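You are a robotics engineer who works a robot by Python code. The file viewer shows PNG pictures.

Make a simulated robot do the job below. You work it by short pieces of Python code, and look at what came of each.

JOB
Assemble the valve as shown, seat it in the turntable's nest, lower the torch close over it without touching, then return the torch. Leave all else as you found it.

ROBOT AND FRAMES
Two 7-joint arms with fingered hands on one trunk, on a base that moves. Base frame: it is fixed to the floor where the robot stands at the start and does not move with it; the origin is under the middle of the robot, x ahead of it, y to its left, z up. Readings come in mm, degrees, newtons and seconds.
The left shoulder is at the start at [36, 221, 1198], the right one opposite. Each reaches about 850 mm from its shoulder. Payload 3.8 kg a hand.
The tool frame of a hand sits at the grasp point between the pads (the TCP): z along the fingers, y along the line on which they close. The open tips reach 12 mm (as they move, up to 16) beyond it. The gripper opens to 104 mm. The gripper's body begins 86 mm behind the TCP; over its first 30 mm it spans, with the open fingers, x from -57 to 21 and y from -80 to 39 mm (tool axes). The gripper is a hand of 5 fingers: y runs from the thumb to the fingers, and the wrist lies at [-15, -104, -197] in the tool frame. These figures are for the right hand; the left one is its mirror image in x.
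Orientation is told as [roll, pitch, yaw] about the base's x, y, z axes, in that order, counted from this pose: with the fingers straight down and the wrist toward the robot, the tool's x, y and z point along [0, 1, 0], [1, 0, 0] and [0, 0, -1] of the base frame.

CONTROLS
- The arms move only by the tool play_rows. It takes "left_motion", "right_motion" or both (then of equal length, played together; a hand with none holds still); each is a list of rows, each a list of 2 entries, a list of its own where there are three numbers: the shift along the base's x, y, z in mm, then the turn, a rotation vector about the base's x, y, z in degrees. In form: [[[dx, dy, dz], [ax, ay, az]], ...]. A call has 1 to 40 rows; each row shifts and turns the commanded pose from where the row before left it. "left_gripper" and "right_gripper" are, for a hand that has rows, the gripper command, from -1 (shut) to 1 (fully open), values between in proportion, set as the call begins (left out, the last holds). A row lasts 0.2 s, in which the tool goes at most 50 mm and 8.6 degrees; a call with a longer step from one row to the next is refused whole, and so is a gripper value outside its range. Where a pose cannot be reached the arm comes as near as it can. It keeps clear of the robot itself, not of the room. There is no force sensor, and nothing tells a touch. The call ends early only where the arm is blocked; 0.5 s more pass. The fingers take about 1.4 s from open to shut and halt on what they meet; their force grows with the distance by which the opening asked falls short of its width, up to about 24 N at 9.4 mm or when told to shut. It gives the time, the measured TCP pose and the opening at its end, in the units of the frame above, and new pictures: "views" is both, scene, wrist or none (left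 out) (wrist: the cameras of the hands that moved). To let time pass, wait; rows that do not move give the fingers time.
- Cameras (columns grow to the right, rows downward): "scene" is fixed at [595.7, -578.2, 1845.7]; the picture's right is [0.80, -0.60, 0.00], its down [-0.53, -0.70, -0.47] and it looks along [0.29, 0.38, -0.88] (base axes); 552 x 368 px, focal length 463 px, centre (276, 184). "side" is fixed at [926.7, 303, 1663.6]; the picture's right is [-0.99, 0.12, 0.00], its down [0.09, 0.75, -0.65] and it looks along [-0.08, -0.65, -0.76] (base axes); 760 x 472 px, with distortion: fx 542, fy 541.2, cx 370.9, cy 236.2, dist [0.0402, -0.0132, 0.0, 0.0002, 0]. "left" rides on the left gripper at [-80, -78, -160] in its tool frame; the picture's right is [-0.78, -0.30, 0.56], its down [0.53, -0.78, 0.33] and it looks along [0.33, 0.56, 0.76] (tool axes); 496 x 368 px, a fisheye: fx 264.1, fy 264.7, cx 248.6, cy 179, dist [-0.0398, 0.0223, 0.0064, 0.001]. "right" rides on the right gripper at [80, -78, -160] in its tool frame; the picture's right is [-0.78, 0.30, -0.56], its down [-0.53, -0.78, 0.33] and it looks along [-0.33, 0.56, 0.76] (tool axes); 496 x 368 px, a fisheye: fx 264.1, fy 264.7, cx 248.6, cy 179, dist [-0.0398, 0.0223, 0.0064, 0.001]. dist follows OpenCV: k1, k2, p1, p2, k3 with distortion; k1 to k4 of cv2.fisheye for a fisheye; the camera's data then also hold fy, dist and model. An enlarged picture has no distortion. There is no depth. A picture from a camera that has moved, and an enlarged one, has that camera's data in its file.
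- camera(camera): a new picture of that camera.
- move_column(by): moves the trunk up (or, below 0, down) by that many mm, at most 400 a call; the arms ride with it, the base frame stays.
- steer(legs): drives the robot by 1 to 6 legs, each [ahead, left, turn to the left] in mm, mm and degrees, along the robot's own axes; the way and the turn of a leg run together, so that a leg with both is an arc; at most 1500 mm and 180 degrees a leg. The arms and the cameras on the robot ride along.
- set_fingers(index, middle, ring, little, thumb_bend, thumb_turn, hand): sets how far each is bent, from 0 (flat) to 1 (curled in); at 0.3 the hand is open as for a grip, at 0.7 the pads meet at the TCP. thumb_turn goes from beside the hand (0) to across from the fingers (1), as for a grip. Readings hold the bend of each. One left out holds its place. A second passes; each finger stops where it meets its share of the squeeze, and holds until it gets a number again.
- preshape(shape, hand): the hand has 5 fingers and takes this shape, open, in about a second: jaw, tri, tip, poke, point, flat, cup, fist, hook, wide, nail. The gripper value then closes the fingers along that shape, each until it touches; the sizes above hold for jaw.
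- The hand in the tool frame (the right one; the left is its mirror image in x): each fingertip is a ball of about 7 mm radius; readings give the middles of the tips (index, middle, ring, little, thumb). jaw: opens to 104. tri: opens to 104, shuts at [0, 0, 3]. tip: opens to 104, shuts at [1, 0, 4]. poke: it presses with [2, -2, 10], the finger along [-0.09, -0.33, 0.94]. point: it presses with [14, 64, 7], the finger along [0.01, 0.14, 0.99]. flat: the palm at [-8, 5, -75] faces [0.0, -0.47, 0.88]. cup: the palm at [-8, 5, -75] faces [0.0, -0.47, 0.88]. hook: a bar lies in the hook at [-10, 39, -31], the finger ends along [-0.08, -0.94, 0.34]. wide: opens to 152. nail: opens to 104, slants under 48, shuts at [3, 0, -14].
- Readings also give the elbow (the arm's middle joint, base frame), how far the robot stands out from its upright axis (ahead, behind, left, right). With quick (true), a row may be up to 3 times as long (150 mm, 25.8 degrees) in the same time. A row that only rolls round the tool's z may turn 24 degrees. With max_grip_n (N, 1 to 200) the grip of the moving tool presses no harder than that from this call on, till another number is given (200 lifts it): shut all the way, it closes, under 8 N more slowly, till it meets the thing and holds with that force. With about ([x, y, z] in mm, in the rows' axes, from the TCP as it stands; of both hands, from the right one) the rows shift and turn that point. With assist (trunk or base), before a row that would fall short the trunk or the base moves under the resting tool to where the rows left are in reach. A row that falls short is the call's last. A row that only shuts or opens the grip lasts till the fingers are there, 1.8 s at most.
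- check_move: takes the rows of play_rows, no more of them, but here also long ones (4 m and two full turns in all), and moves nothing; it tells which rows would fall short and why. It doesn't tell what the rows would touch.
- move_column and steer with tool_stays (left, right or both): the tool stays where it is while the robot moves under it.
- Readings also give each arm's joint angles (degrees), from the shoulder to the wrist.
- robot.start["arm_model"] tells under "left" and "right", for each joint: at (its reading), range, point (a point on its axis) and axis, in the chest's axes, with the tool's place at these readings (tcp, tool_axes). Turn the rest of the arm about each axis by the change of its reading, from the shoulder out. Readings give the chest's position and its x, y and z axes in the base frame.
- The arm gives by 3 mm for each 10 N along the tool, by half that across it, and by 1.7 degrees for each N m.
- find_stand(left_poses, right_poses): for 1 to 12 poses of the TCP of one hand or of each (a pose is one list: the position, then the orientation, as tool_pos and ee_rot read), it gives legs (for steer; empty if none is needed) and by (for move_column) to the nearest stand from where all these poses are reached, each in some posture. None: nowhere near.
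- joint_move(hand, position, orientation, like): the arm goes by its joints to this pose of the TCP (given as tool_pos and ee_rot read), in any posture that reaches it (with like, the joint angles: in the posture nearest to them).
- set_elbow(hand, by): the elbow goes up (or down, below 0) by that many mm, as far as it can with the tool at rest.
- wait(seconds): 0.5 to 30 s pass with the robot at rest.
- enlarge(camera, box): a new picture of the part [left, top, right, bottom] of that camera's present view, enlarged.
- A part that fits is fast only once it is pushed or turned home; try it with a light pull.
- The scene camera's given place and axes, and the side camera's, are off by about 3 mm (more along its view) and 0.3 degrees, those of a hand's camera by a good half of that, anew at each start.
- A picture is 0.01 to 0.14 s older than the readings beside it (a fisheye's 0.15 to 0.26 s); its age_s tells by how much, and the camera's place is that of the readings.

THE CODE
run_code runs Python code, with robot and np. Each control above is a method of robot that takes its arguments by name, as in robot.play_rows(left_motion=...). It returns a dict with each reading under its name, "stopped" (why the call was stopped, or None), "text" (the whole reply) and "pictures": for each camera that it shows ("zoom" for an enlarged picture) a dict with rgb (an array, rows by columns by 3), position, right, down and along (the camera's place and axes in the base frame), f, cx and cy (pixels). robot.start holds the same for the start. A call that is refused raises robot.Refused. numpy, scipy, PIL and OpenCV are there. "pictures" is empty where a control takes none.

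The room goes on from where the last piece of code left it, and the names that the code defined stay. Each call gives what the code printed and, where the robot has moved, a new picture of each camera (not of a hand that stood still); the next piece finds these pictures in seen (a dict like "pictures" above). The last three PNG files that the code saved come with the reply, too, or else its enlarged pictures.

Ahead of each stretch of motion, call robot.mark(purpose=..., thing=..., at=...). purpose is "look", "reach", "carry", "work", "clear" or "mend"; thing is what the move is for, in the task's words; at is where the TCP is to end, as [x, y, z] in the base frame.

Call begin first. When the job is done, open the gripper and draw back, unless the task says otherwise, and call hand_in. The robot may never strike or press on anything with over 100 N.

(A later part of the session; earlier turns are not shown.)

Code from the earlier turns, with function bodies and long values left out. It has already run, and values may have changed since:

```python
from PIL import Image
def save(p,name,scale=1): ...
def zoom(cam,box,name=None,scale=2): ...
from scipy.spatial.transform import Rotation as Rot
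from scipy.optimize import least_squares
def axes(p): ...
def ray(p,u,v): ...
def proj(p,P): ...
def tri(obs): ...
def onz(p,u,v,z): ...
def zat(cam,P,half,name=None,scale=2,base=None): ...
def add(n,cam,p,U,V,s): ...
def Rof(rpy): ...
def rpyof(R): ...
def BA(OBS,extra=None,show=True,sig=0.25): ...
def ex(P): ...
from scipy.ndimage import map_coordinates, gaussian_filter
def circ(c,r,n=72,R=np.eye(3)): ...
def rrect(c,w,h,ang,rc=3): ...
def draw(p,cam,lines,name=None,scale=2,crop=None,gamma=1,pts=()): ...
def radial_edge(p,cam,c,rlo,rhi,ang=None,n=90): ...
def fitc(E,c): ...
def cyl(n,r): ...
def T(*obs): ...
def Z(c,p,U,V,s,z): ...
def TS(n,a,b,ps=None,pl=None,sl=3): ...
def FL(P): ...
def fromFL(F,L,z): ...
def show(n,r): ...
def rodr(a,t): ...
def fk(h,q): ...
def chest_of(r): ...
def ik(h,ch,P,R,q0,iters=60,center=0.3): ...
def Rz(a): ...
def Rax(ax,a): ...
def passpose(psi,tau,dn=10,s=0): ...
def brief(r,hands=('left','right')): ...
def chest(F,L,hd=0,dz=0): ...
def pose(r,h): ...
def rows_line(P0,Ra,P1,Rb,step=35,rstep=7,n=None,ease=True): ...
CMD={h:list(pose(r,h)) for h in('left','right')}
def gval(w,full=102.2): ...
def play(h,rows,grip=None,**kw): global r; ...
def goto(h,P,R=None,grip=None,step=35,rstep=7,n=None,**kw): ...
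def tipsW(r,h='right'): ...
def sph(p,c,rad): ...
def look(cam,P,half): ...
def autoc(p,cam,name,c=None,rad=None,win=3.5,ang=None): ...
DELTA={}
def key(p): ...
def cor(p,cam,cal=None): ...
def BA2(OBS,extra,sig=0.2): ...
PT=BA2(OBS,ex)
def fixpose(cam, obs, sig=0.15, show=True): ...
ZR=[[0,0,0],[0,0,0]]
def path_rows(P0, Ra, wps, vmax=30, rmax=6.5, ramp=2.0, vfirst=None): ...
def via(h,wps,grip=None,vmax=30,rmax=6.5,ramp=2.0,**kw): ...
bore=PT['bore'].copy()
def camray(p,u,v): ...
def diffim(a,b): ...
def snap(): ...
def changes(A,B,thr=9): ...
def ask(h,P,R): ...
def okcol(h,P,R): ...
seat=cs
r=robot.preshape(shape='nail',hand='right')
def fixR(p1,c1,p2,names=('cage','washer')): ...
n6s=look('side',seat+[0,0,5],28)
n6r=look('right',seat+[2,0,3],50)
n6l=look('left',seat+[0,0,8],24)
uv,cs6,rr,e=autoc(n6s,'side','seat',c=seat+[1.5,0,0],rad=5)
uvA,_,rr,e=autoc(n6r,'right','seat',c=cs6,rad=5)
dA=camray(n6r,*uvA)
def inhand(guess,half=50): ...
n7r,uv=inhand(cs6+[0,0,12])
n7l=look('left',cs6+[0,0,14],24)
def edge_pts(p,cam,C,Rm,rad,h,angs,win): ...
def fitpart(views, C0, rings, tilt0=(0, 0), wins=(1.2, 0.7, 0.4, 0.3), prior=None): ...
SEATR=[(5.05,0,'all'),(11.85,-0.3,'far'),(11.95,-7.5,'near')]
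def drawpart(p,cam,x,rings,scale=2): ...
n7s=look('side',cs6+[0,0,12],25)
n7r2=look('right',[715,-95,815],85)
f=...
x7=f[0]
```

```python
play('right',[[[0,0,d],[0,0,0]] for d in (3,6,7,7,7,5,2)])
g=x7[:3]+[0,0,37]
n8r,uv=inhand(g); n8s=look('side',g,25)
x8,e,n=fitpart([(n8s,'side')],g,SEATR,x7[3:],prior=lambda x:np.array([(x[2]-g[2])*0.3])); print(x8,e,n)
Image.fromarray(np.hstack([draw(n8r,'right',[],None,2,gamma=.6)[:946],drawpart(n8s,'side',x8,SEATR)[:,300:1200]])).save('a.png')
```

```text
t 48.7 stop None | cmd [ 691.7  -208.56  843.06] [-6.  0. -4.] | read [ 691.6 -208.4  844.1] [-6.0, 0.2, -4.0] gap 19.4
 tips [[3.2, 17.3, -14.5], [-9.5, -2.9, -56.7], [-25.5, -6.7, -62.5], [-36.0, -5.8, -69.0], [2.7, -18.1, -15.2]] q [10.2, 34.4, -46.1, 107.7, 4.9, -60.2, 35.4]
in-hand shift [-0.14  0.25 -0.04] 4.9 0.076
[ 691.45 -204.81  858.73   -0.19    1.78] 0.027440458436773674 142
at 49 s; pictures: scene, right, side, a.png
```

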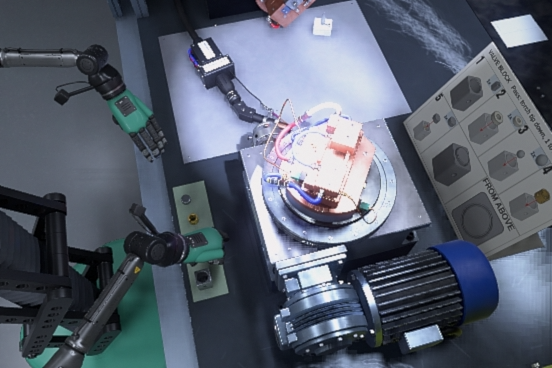

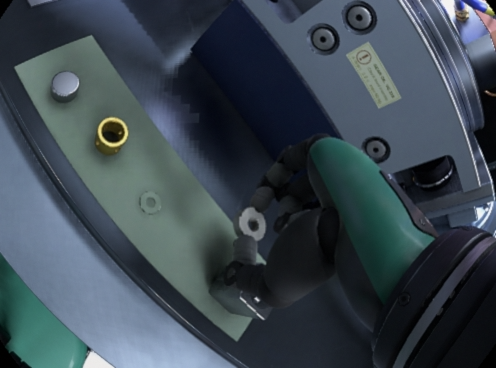

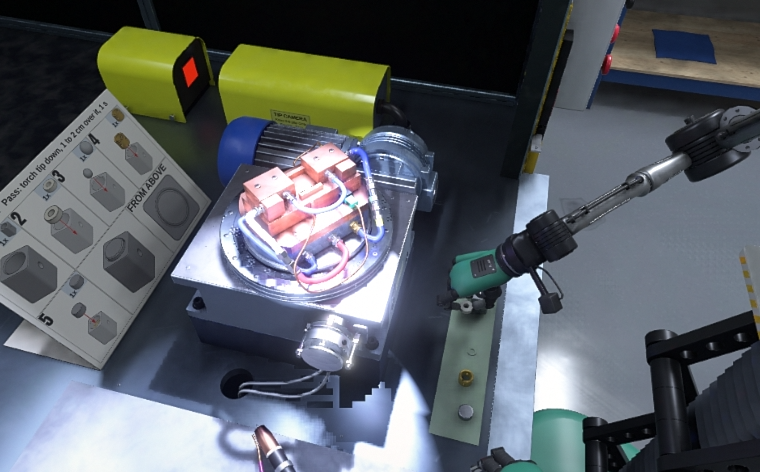

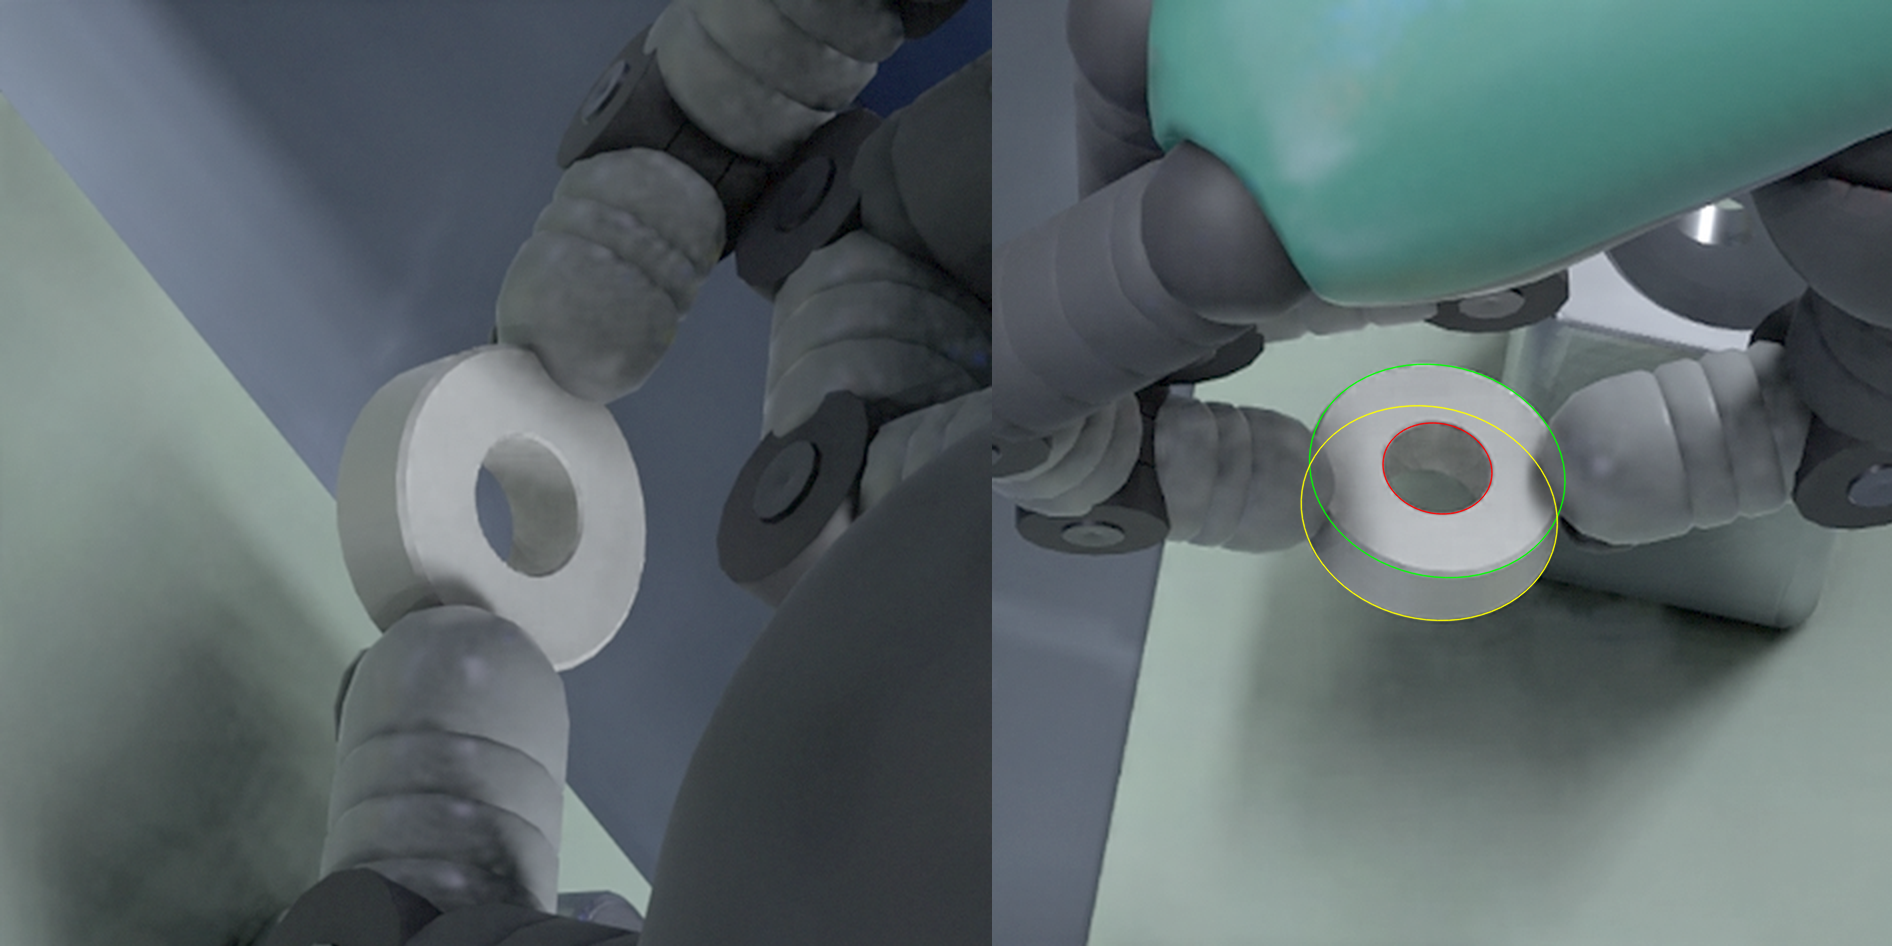

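```python
off_t=CMD['right'][1].T@(x8[:3]-CMD['right'][0]); print(off_t)
R2=Rax([0,1,0],-2.0)@CMD['right'][1]
g=bore+[0,0,8+4]
via('right',[(g-R2@off_t,R2)],vmax=8)
n9r,uv=inhand(g); n9s=look('side',g-[0,0,5],25); n9l=look('left',g-[0,0,12],22)
for p,c,n,s in((n9s,'side','a.png',2),(n9r,'right','b.png',2.5),(n9l,'left','c.png',2.5)): draw(p,c,[],n,s,gamma=0.6)
```

```text
[  2.07  -0.51 -15.98]
t 50.8 stop None | cmd [ 653.1  -242.02  841.69] [-5.86 -2.   -4.  ] | read [ 653.  -243.7  841.1] [-5.8, -1.7, -4.0] gap 19.4
 tips [[3.2, 17.3, -14.5], [-9.5, -2.9, -56.7], [-24.8, -4.7, -63.8], [-36.0, -5.8, -69.0], [2.1, -18.1, -15.5]] q [2.8, 43.7, -42.4, 113.5, 4.8, -53.7, 38.0]
in-hand shift [ 0.18  0.41 -0.07] 4.99 0.069
at 51 s; pictures: scene, right, side, a.png, b.png, c.png
```

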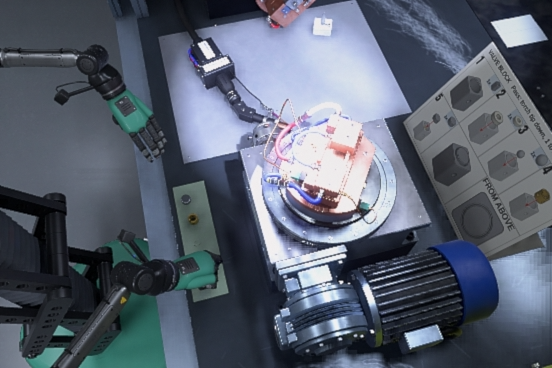

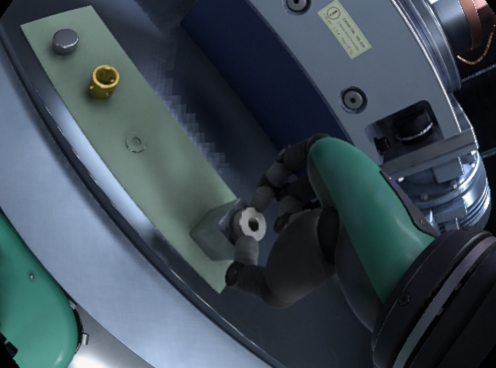

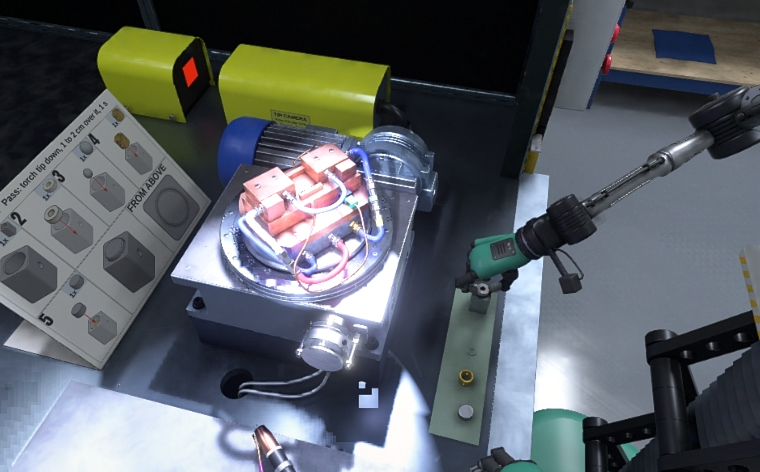

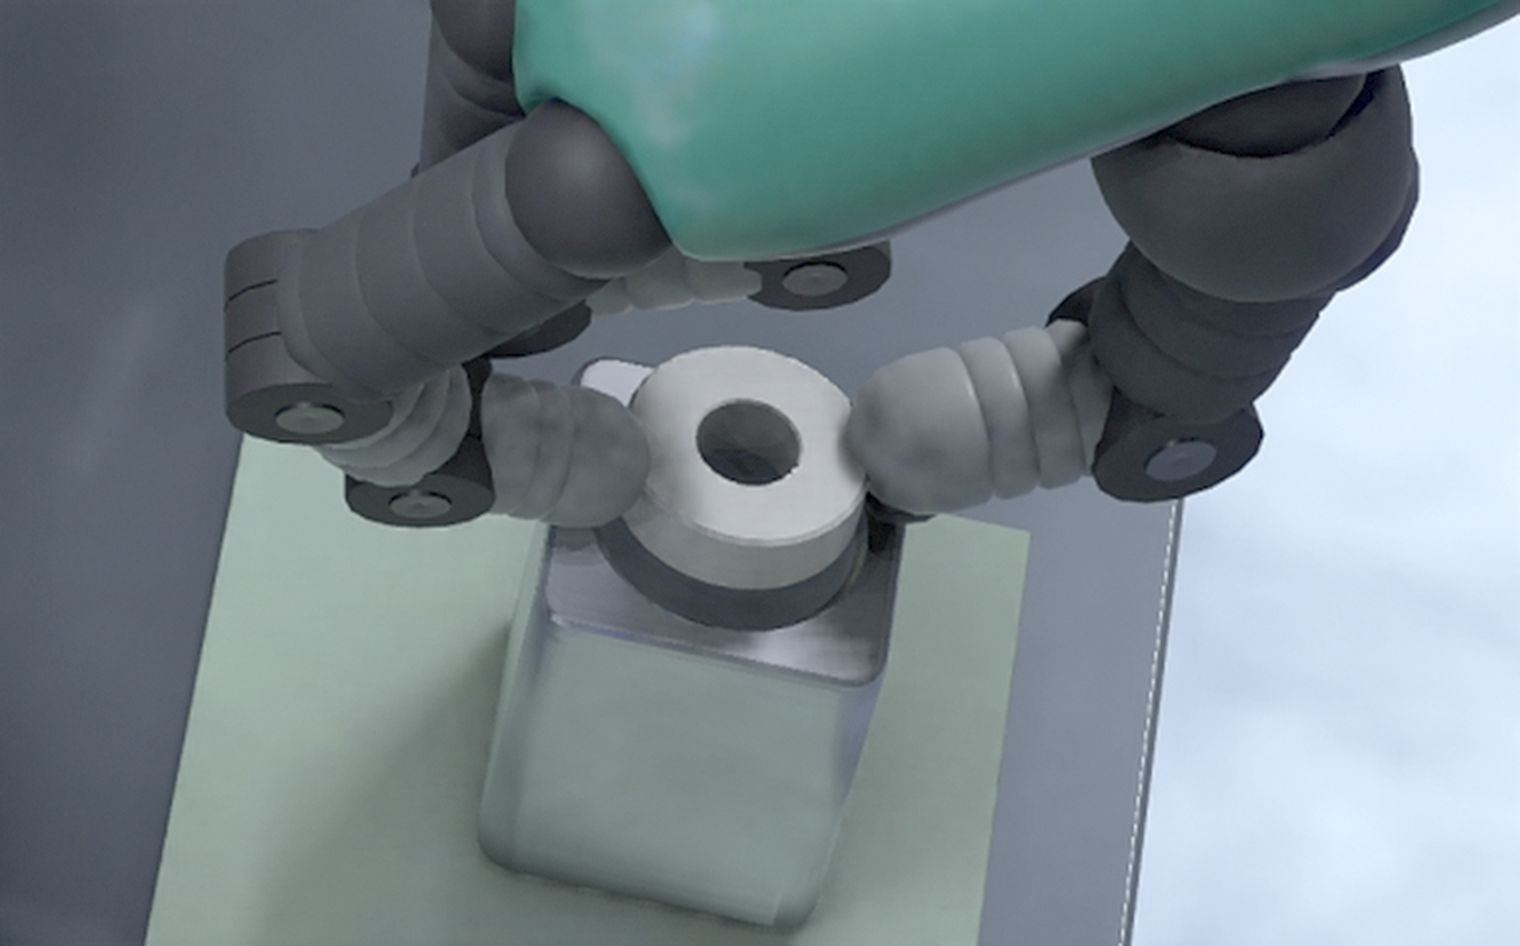

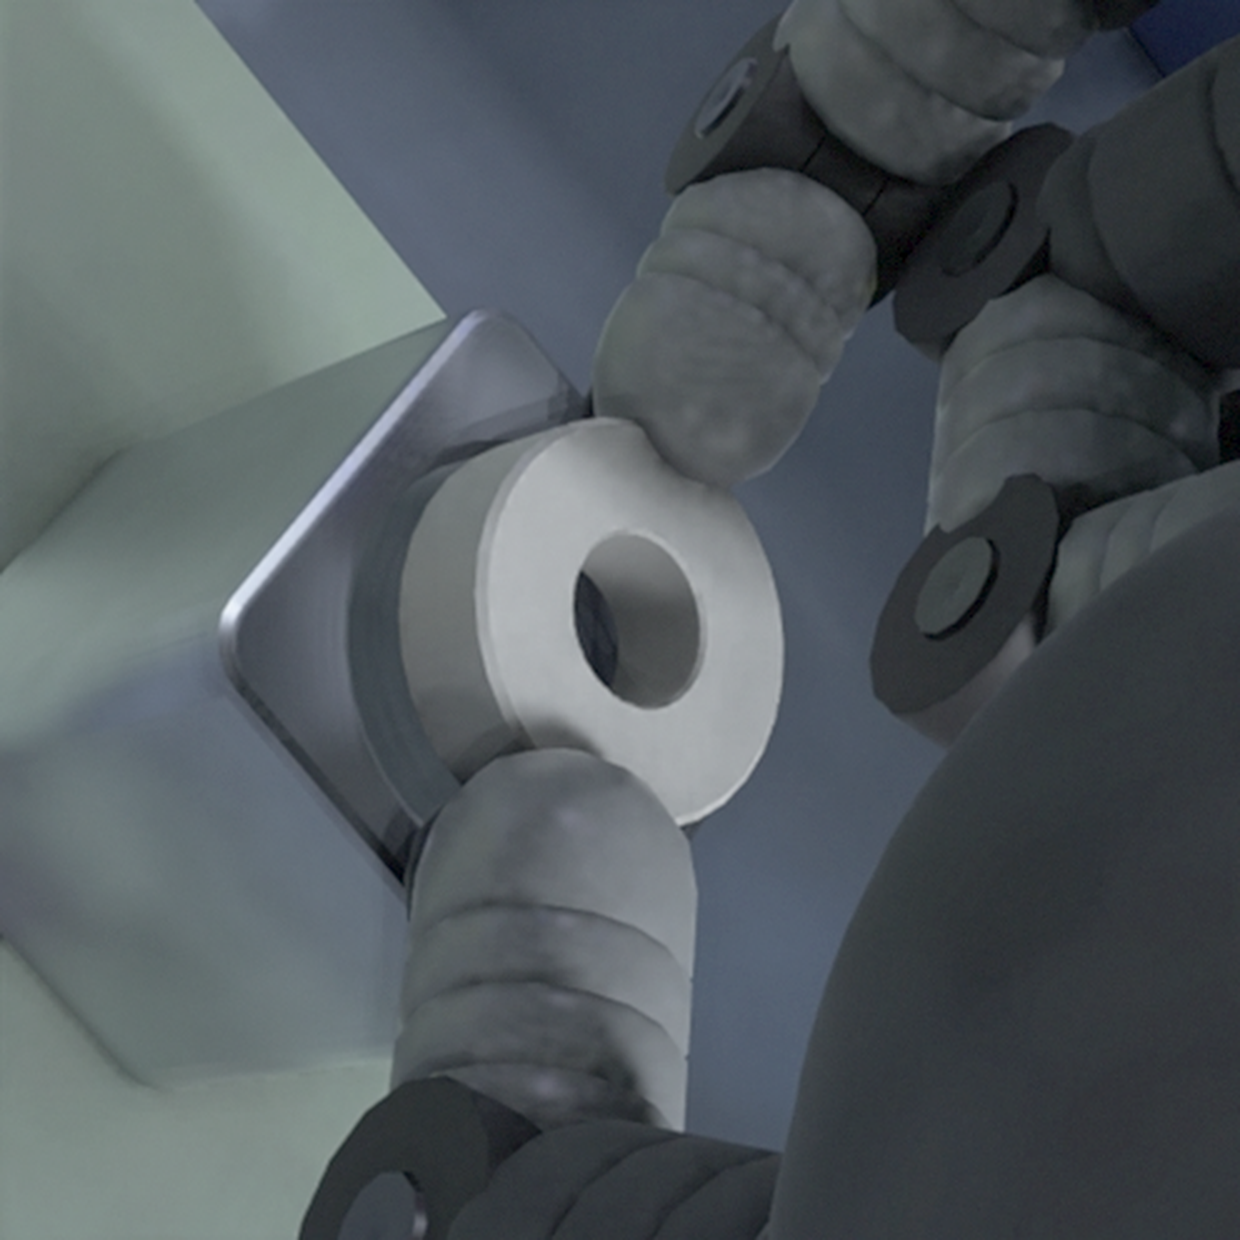

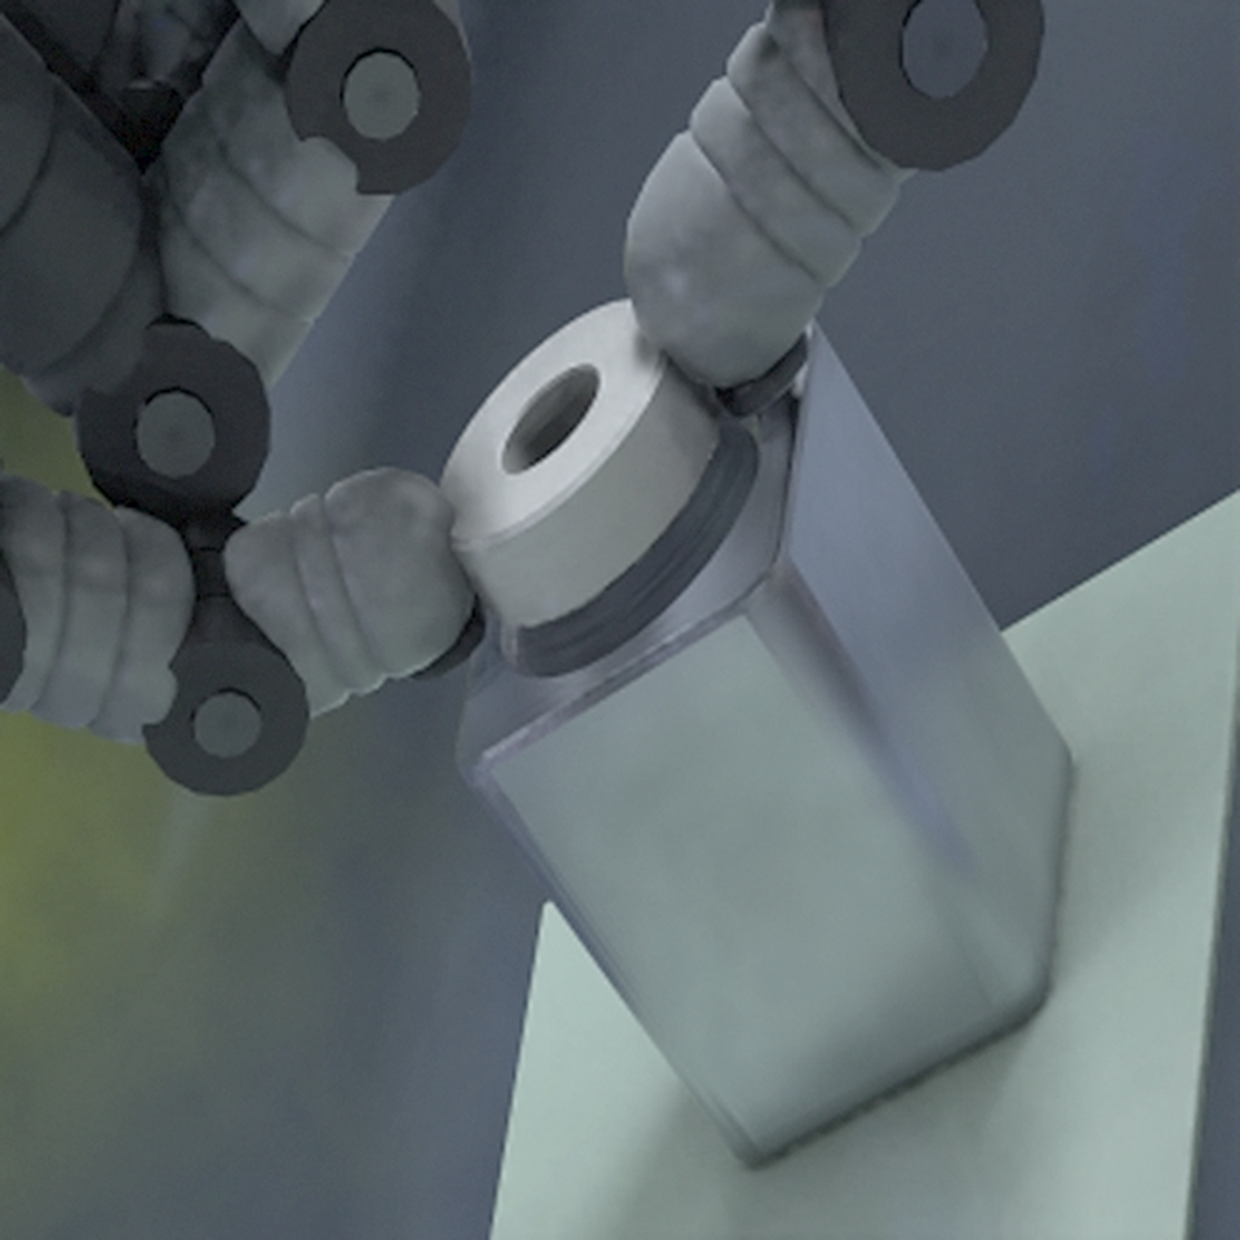

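```python
def rimfix(p,cam,c,rad=13.43,span=60,wins=(1.5,0.8,0.4,0.3),start=(0,0)):
    # apparent centre of the bore (in its own plane) from the near arc of the rim
    x=np.array(c,float)+[start[0],start[1],0]; v=cor(p,cam)['position']-x; a0=np.degrees(np.arctan2(v[1],v[0])); q=cor(p,cam)
    for w in wins:
        e,sc=edge_pts(p,cam,x,np.eye(3),rad,0,a0+np.arange(-span,span+1,2.5),w)
        t=np.array([a[0] for a in e]); uv=np.array([a[1] for a in e]); nr=np.array([a[2] for a in e])
        s=least_squares(lambda d:((proj(q,np.r_[d,c[2]]+np.c_[rad*np.cos(t),rad*np.sin(t),0*t])-uv)*nr).sum(1)/sc,x[:2],loss='cauchy',f_scale=0.08); x=np.r_[s.x,c[2]]
    return x,np.median(abs(s.fun))
def relmeasure(views,g,rings,tilt=(0,0),starts=None,span=65):
    for p,cam in views:
        x,e=rimfix(p,cam,bore,span=span,start=(starts or {}).get(cam,(0,0))); print(cam,'rim',x-bore,round(e,3))
        if cam!='side':
            d=DELTA.get(key(p),np.zeros(6)).copy(); d[:3]-=x-bore; DELTA[key(p)]=d
        else: sideoff=x-bore
    obs=[]
    for p,cam in views:
        f,e,n=fitpart([(p,cam)],g[cam] if isinstance(g,dict) else g,rings,tilt,prior=lambda x:np.array([(x[2]-(g[cam] if isinstance(g,dict) else g)[2])*0.3])); print(cam,'alone',f-np.r_[bore,0,0],round(e,3))
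        obs.append((cor(p,cam),*proj(cor(p,cam),f[:3])[0]))
    X,e=tri(obs); print('top centre - bore',X-bore,e); return X
V=[(n9s,'side'),(n9r,'right'),(n9l,'left')]
st={'side':(0,0)}
for p,cam,U,Vv,s in((n9r,'right',347,640,2.5),(n9l,'left',680,600,2.5)): pass
ims=[draw(p,c,[circ(bore,13.43),circ(g,5)],None,1.6,gamma=.6) for p,c in V]
Image.fromarray(np.hstack([ims[0][:756,200:1000],ims[1][:756],ims[2][:756]])).save('a.png')
```

```text
at 51 s; pictures: none, as the robot has not moved
```

```python
G={'side':Z('side',n9s,749,441,2,857.3),'right':None,'left':None}
def initfix(p,cam,U,Vv,s,P):
    o,d=ray(cor(p,cam),U/s,Vv/s); w=P-o; miss=w-d*(w@d); dd=DELTA.get(key(p),np.zeros(6)).copy(); dd[:3]+=miss; DELTA[key(p)]=dd; return miss
print(initfix(n9r,'right',640,620,2.5,G['side']),initfix(n9l,'left',551,419,2.5,G['side']))
for p,cam in V:
    x,e=rimfix(p,cam,bore,span=62); print(cam,'rim',x-bore,round(e,3))
    if cam!='side': DELTA[key(p)][:3]-=x-bore
obs=[]
for (p,cam),(U,Vv,s) in zip(V,[(749,441,2),(640,620,2.5),(551,419,2.5)]):
    g0=Z(cam,p,U,Vv,s,857.3); f,e,n=fitpart([(p,cam)],g0,SEATR,prior=lambda x:np.array([(x[2]-857.3)*1.0]),wins=(.6,.4,.3)); print(cam,f-np.r_[bore,0,0],round(e,3))
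    obs.append((cor(p,cam),*proj(cor(p,cam),f[:3])[0]))
X,e=tri(obs); print(X-bore,e)
ims=[draw(p,c,[circ(bore,13.43),circ(X,5),circ(X-[0,0,7.5],11.95)],None,1.6,gamma=.6) for p,c in V]
Image.fromarray(np.hstack([ims[0][:756,300:900],ims[1][:756,100:700],ims[2][:756,100:700]])).save('b.png')
robot.camera(camera='side');
```

```text
[-0.28 -0.92  0.52] [-0.37 -0.88  2.03]
side rim [-0.18 -0.04  0.  ] 0.034
right rim [ 0.49 -1.52  0.  ] 0.022
left rim [-0.08 -2.29  0.  ] 0.015
side [-0.21 -0.35 11.95  0.7  -0.65] 0.025
right [ 0.09 -0.17 10.31  0.19  0.31] 0.038
left [-0.1   1.57 11.96 -0.01 -0.18] 0.031
[-0.18 -0.15 11.25] [0.58, 0.55, 0.21]
at 51 s; pictures: b.png
```

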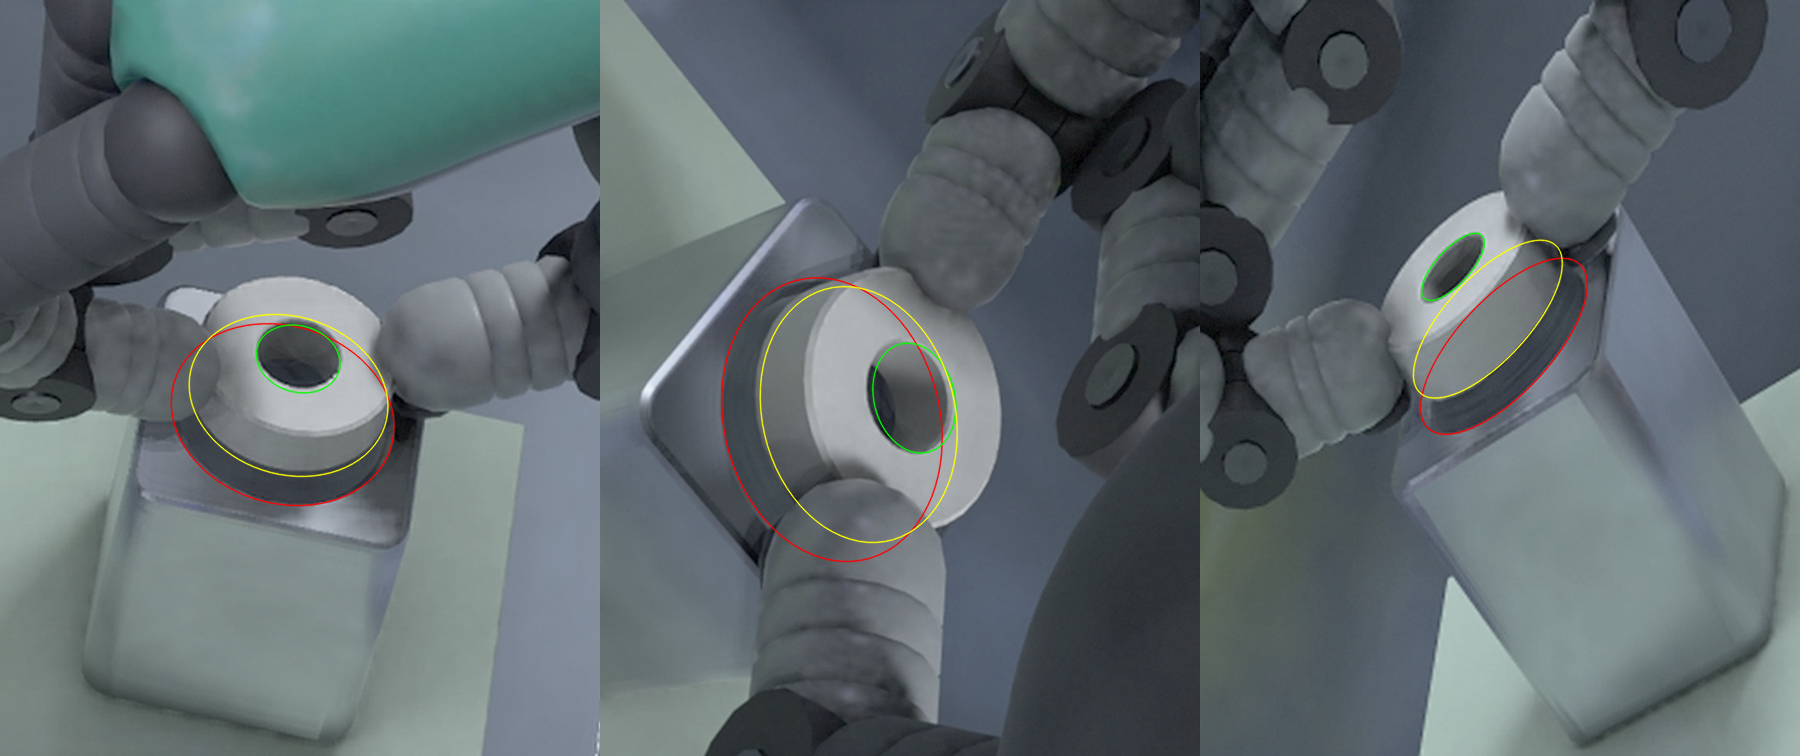

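```python
play('right',[[[0.1,0.1,-1.6],[0,0,0]],[[0.1,0.1,-1.2],[0,0,0]]])
g=bore+[0,0,8.6]
m1s=look('side',g-[0,0,4],20); m1r=look('right',g-[0,0,4],42); m1l=look('left',g-[0,0,6],18)
for p,c,n,s in((m1s,'side','a.png',2),(m1r,'right','b.png',2.5),(m1l,'left','c.png',2.5)): draw(p,c,[],n,s,gamma=0.55)
```

```text
t 51.5 stop None | cmd [ 653.3  -241.82  838.89] [-5.86 -2.   -4.  ] | read [ 652.2 -242.   839.9] [-5.9, -1.7, -4.0] gap 19.4
 tips [[3.2, 17.3, -14.5], [-9.5, -2.9, -56.7], [-24.8, -4.7, -63.8], [-36.0, -5.8, -69.0], [2.1, -18.1, -15.5]] q [2.7, 43.6, -42.5, 113.3, 4.5, -53.5, 38.1]
at 52 s; pictures: scene, side, a.png, b.png, c.png
```

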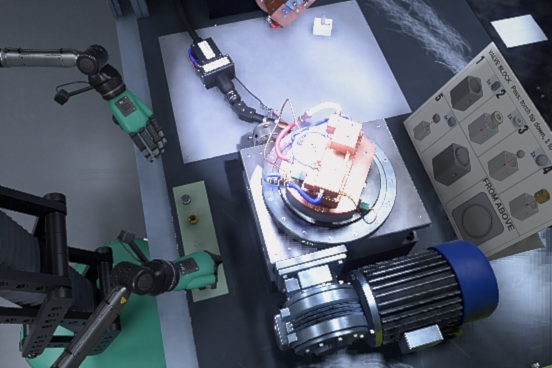

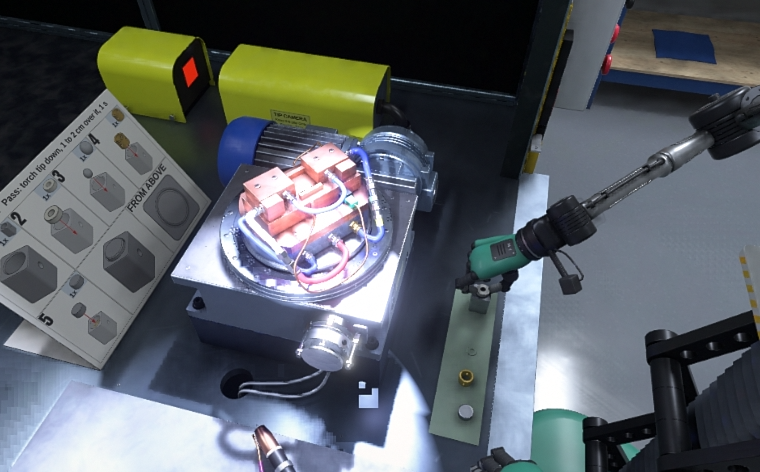

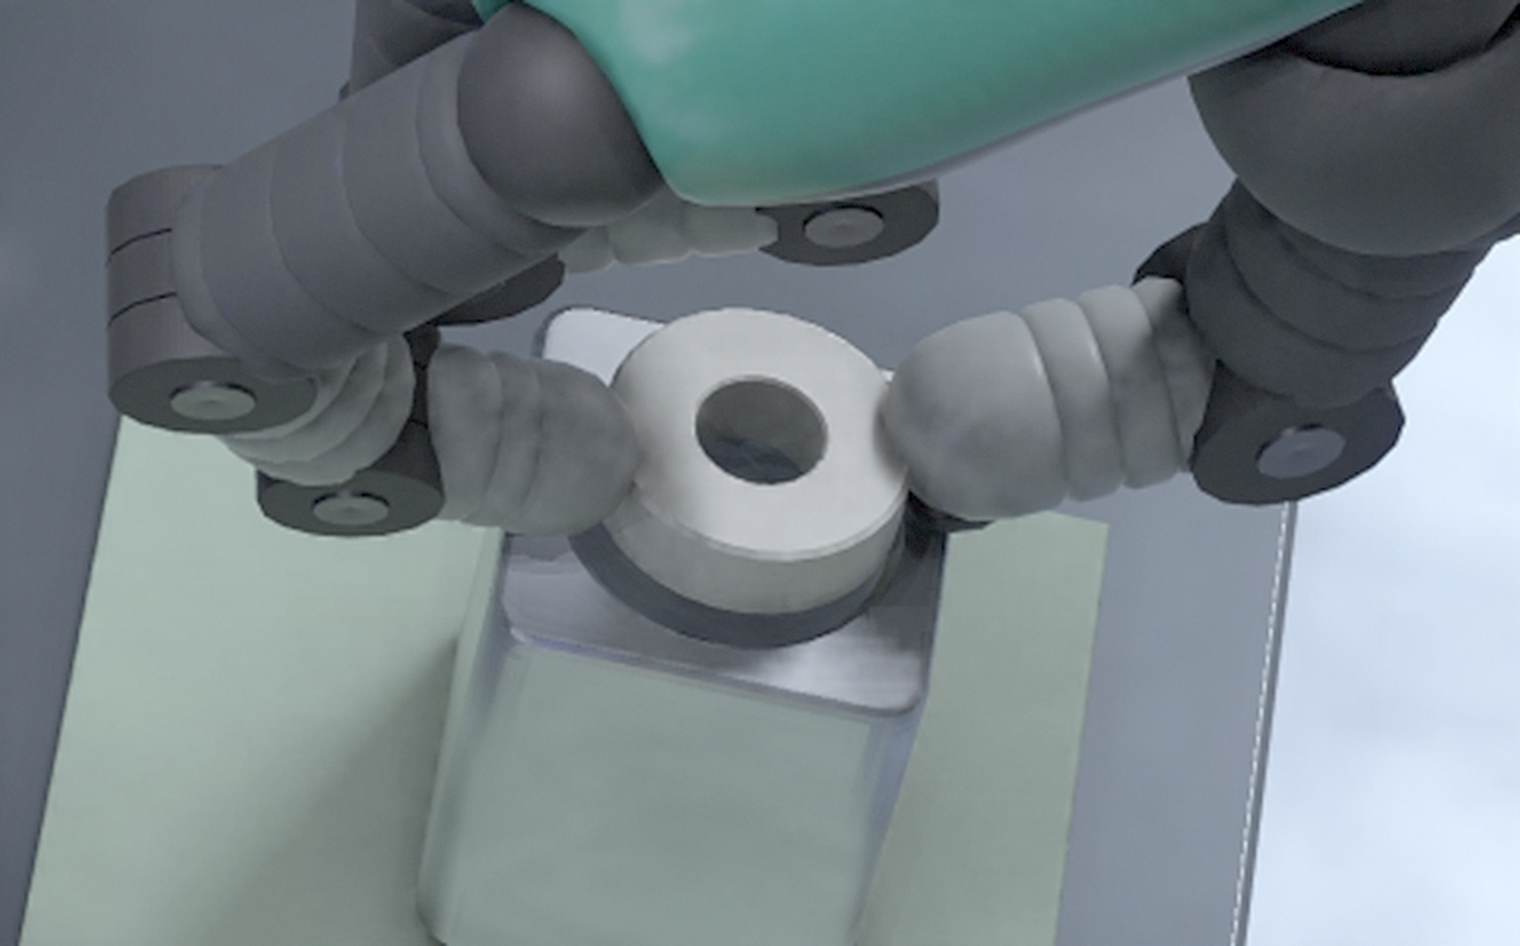

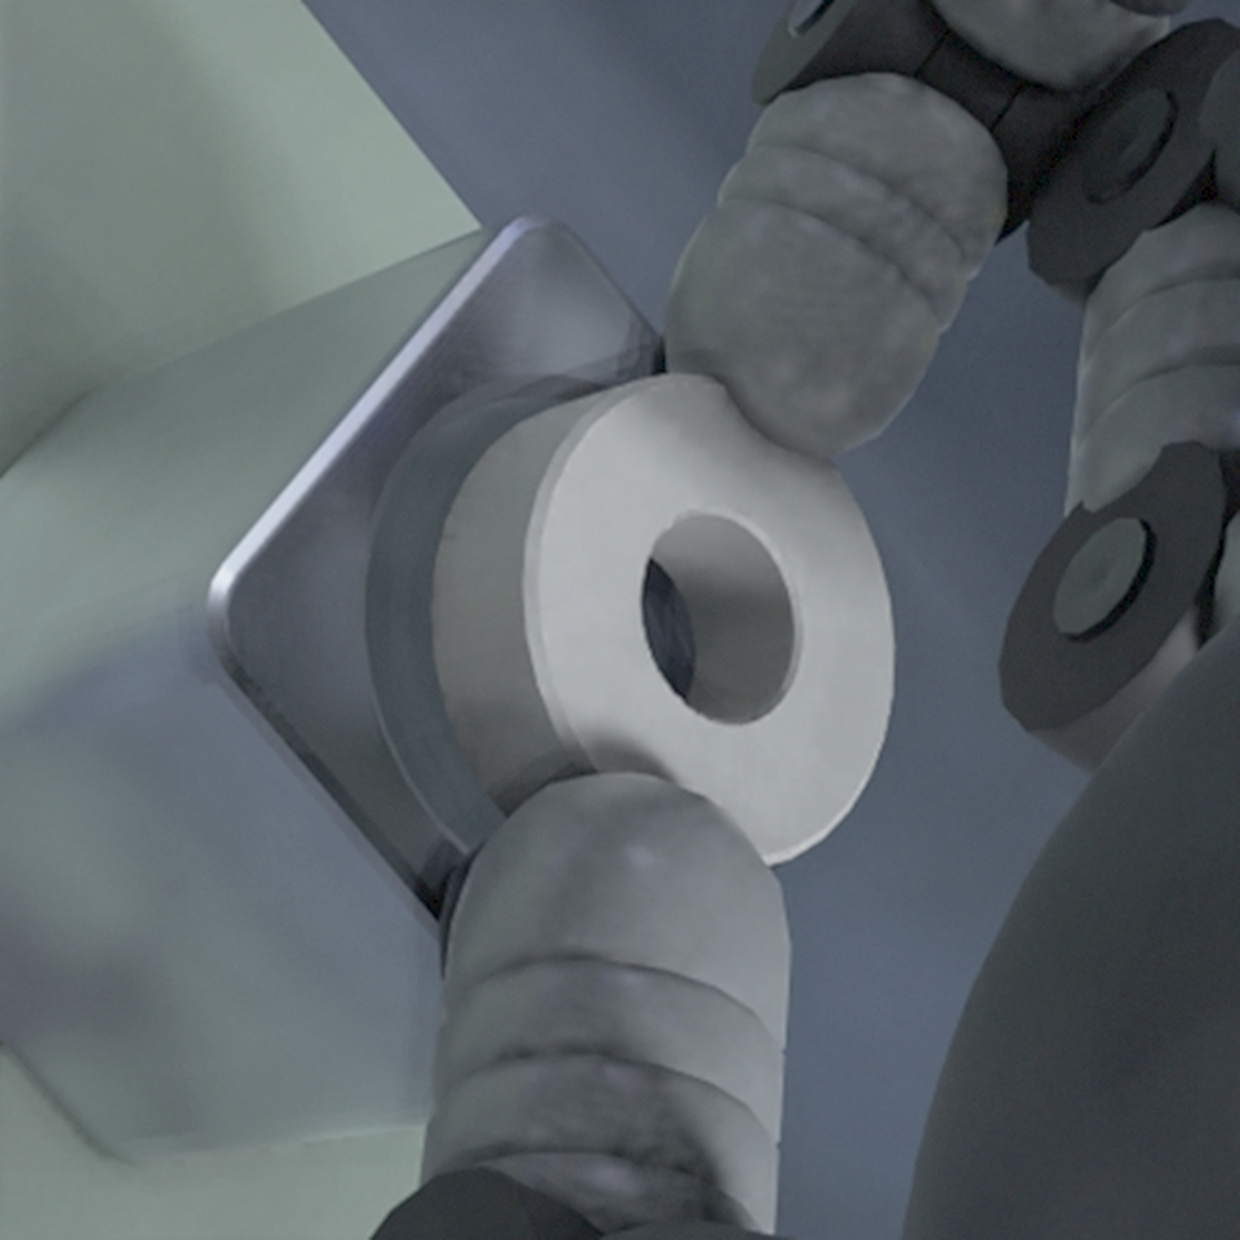

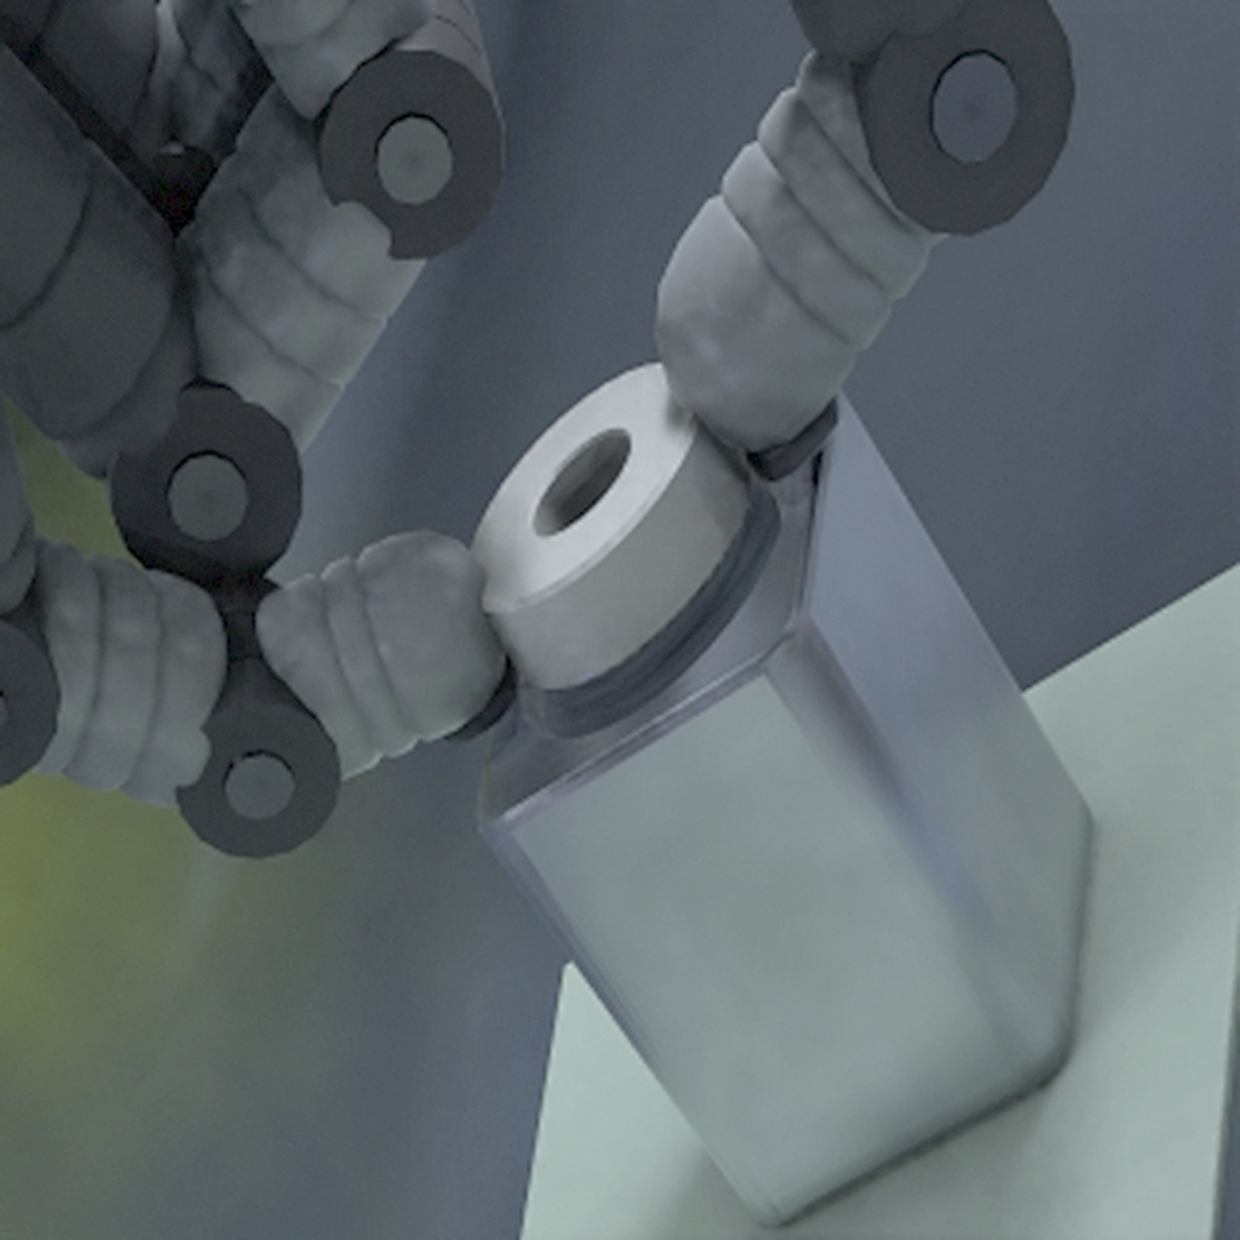

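```python
def measure_rel(views,clicks,ztop,rings=SEATR,span=62,show=True):
    G0=Z('side',views[0][0],*clicks[0],ztop)
    for (p,cam),c in list(zip(views,clicks))[1:]: initfix(p,cam,*c,G0)
    for p,cam in views:
        x,e=rimfix(p,cam,bore,span=span,wins=(2,1.2,0.7,0.4,0.3)); print(cam,'rim',x-bore,round(e,3))
        if cam!='side': DELTA[key(p)][:3]-=x-bore
    obs=[]
    for (p,cam),c in zip(views,clicks):
        g0=Z(cam,p,*c,ztop); f,e,n=fitpart([(p,cam)],g0,rings,prior=lambda x:np.array([(x[2]-ztop)*1.0]),wins=(.6,.4,.3))
        uv=proj(cor(p,cam),f[:3])[0]; print(cam,'at assumed height',onz(cor(p,cam),*uv,ztop)-bore,'tilt',f[3:],round(e,3)); obs.append((cor(p,cam),*uv))
    X,e=tri(obs); print('all',X-bore,e)
    if len(obs)==3: print('side+left',tri([obs[0],obs[2]])[0]-bore,'side+right',tri(obs[:2])[0]-bore,'right+left',tri(obs[1:])[0]-bore)
    if show:
        ims=[draw(p,c,[circ(bore,13.43),rrect(bore-[0,0,.7],33.6,33.6,68)]+[circ(X+[0,0,h],rad) for rad,h,_ in rings],None,1.8,gamma=.55) for p,c in views]
        Image.fromarray(np.hstack([im[:850,(im.shape[1]-700)//2:(im.shape[1]+700)//2] for im in ims])).save('a.png')
    return X
V=[(m1s,'side'),(m1r,'right'),(m1l,'left')]
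X=measure_rel(V,[(762,429,2),(722,615,2.5),(582,481,2.5)],bore[2]+10.5)
```

```text
side rim [ 0.02 -0.05  0.  ] 0.044
right rim [0.16 0.67 0.  ] 0.06
left rim [0.04 0.12 0.  ] 0.017
side at assumed height [-0.57  0.38 10.5 ] tilt [0.5  0.46] 0.037
right at assumed height [-0.99 -0.38 10.5 ] tilt [0.36 0.25] 0.046
left at assumed height [-0.55  0.12 10.5 ] tilt [ 0.25 -0.01] 0.029
all [-0.72 -0.22 10.25] [0.36, 0.34, 0.22]
side+left [-0.55  0.45 10.63] side+right [-0.82 -0.32 10.04] right+left [-0.58 -0.81 10.03]
at 52 s; pictures: none, as the robot has not moved
```

```python
play('right',[[[0.7,0.1,-0.8],[0,0,0]],ZR,ZR],max_grip_n=2)
g=bore+[0,0,9.6]
m2s=look('side',g-[0,0,4],20); m2r=look('right',g-[0,0,4],42); m2l=look('left',g-[0,0,6],18)
for p,c,n,s in((m2s,'side','a.png',2),(m2r,'right','b.png',2.5),(m2l,'left','c.png',2.5)): draw(p,c,[],n,s,gamma=0.55)
```

```text
t 52.4 stop None | cmd [ 654.   -241.72  838.09] [-5.86 -2.   -4.  ] | read [ 654.  -241.7  839.4] [-5.9, -1.7, -4.0] gap 19.4
 tips [[3.2, 17.3, -14.5], [-8.8, -3.0, -53.4], [-25.1, -6.5, -60.5], [-36.4, -6.5, -66.5], [2.1, -18.1, -15.5]] q [2.9, 43.3, -42.6, 112.9, 4.5, -53.5, 38.0]
at 52 s; pictures: scene, side, a.png, b.png, c.png
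```

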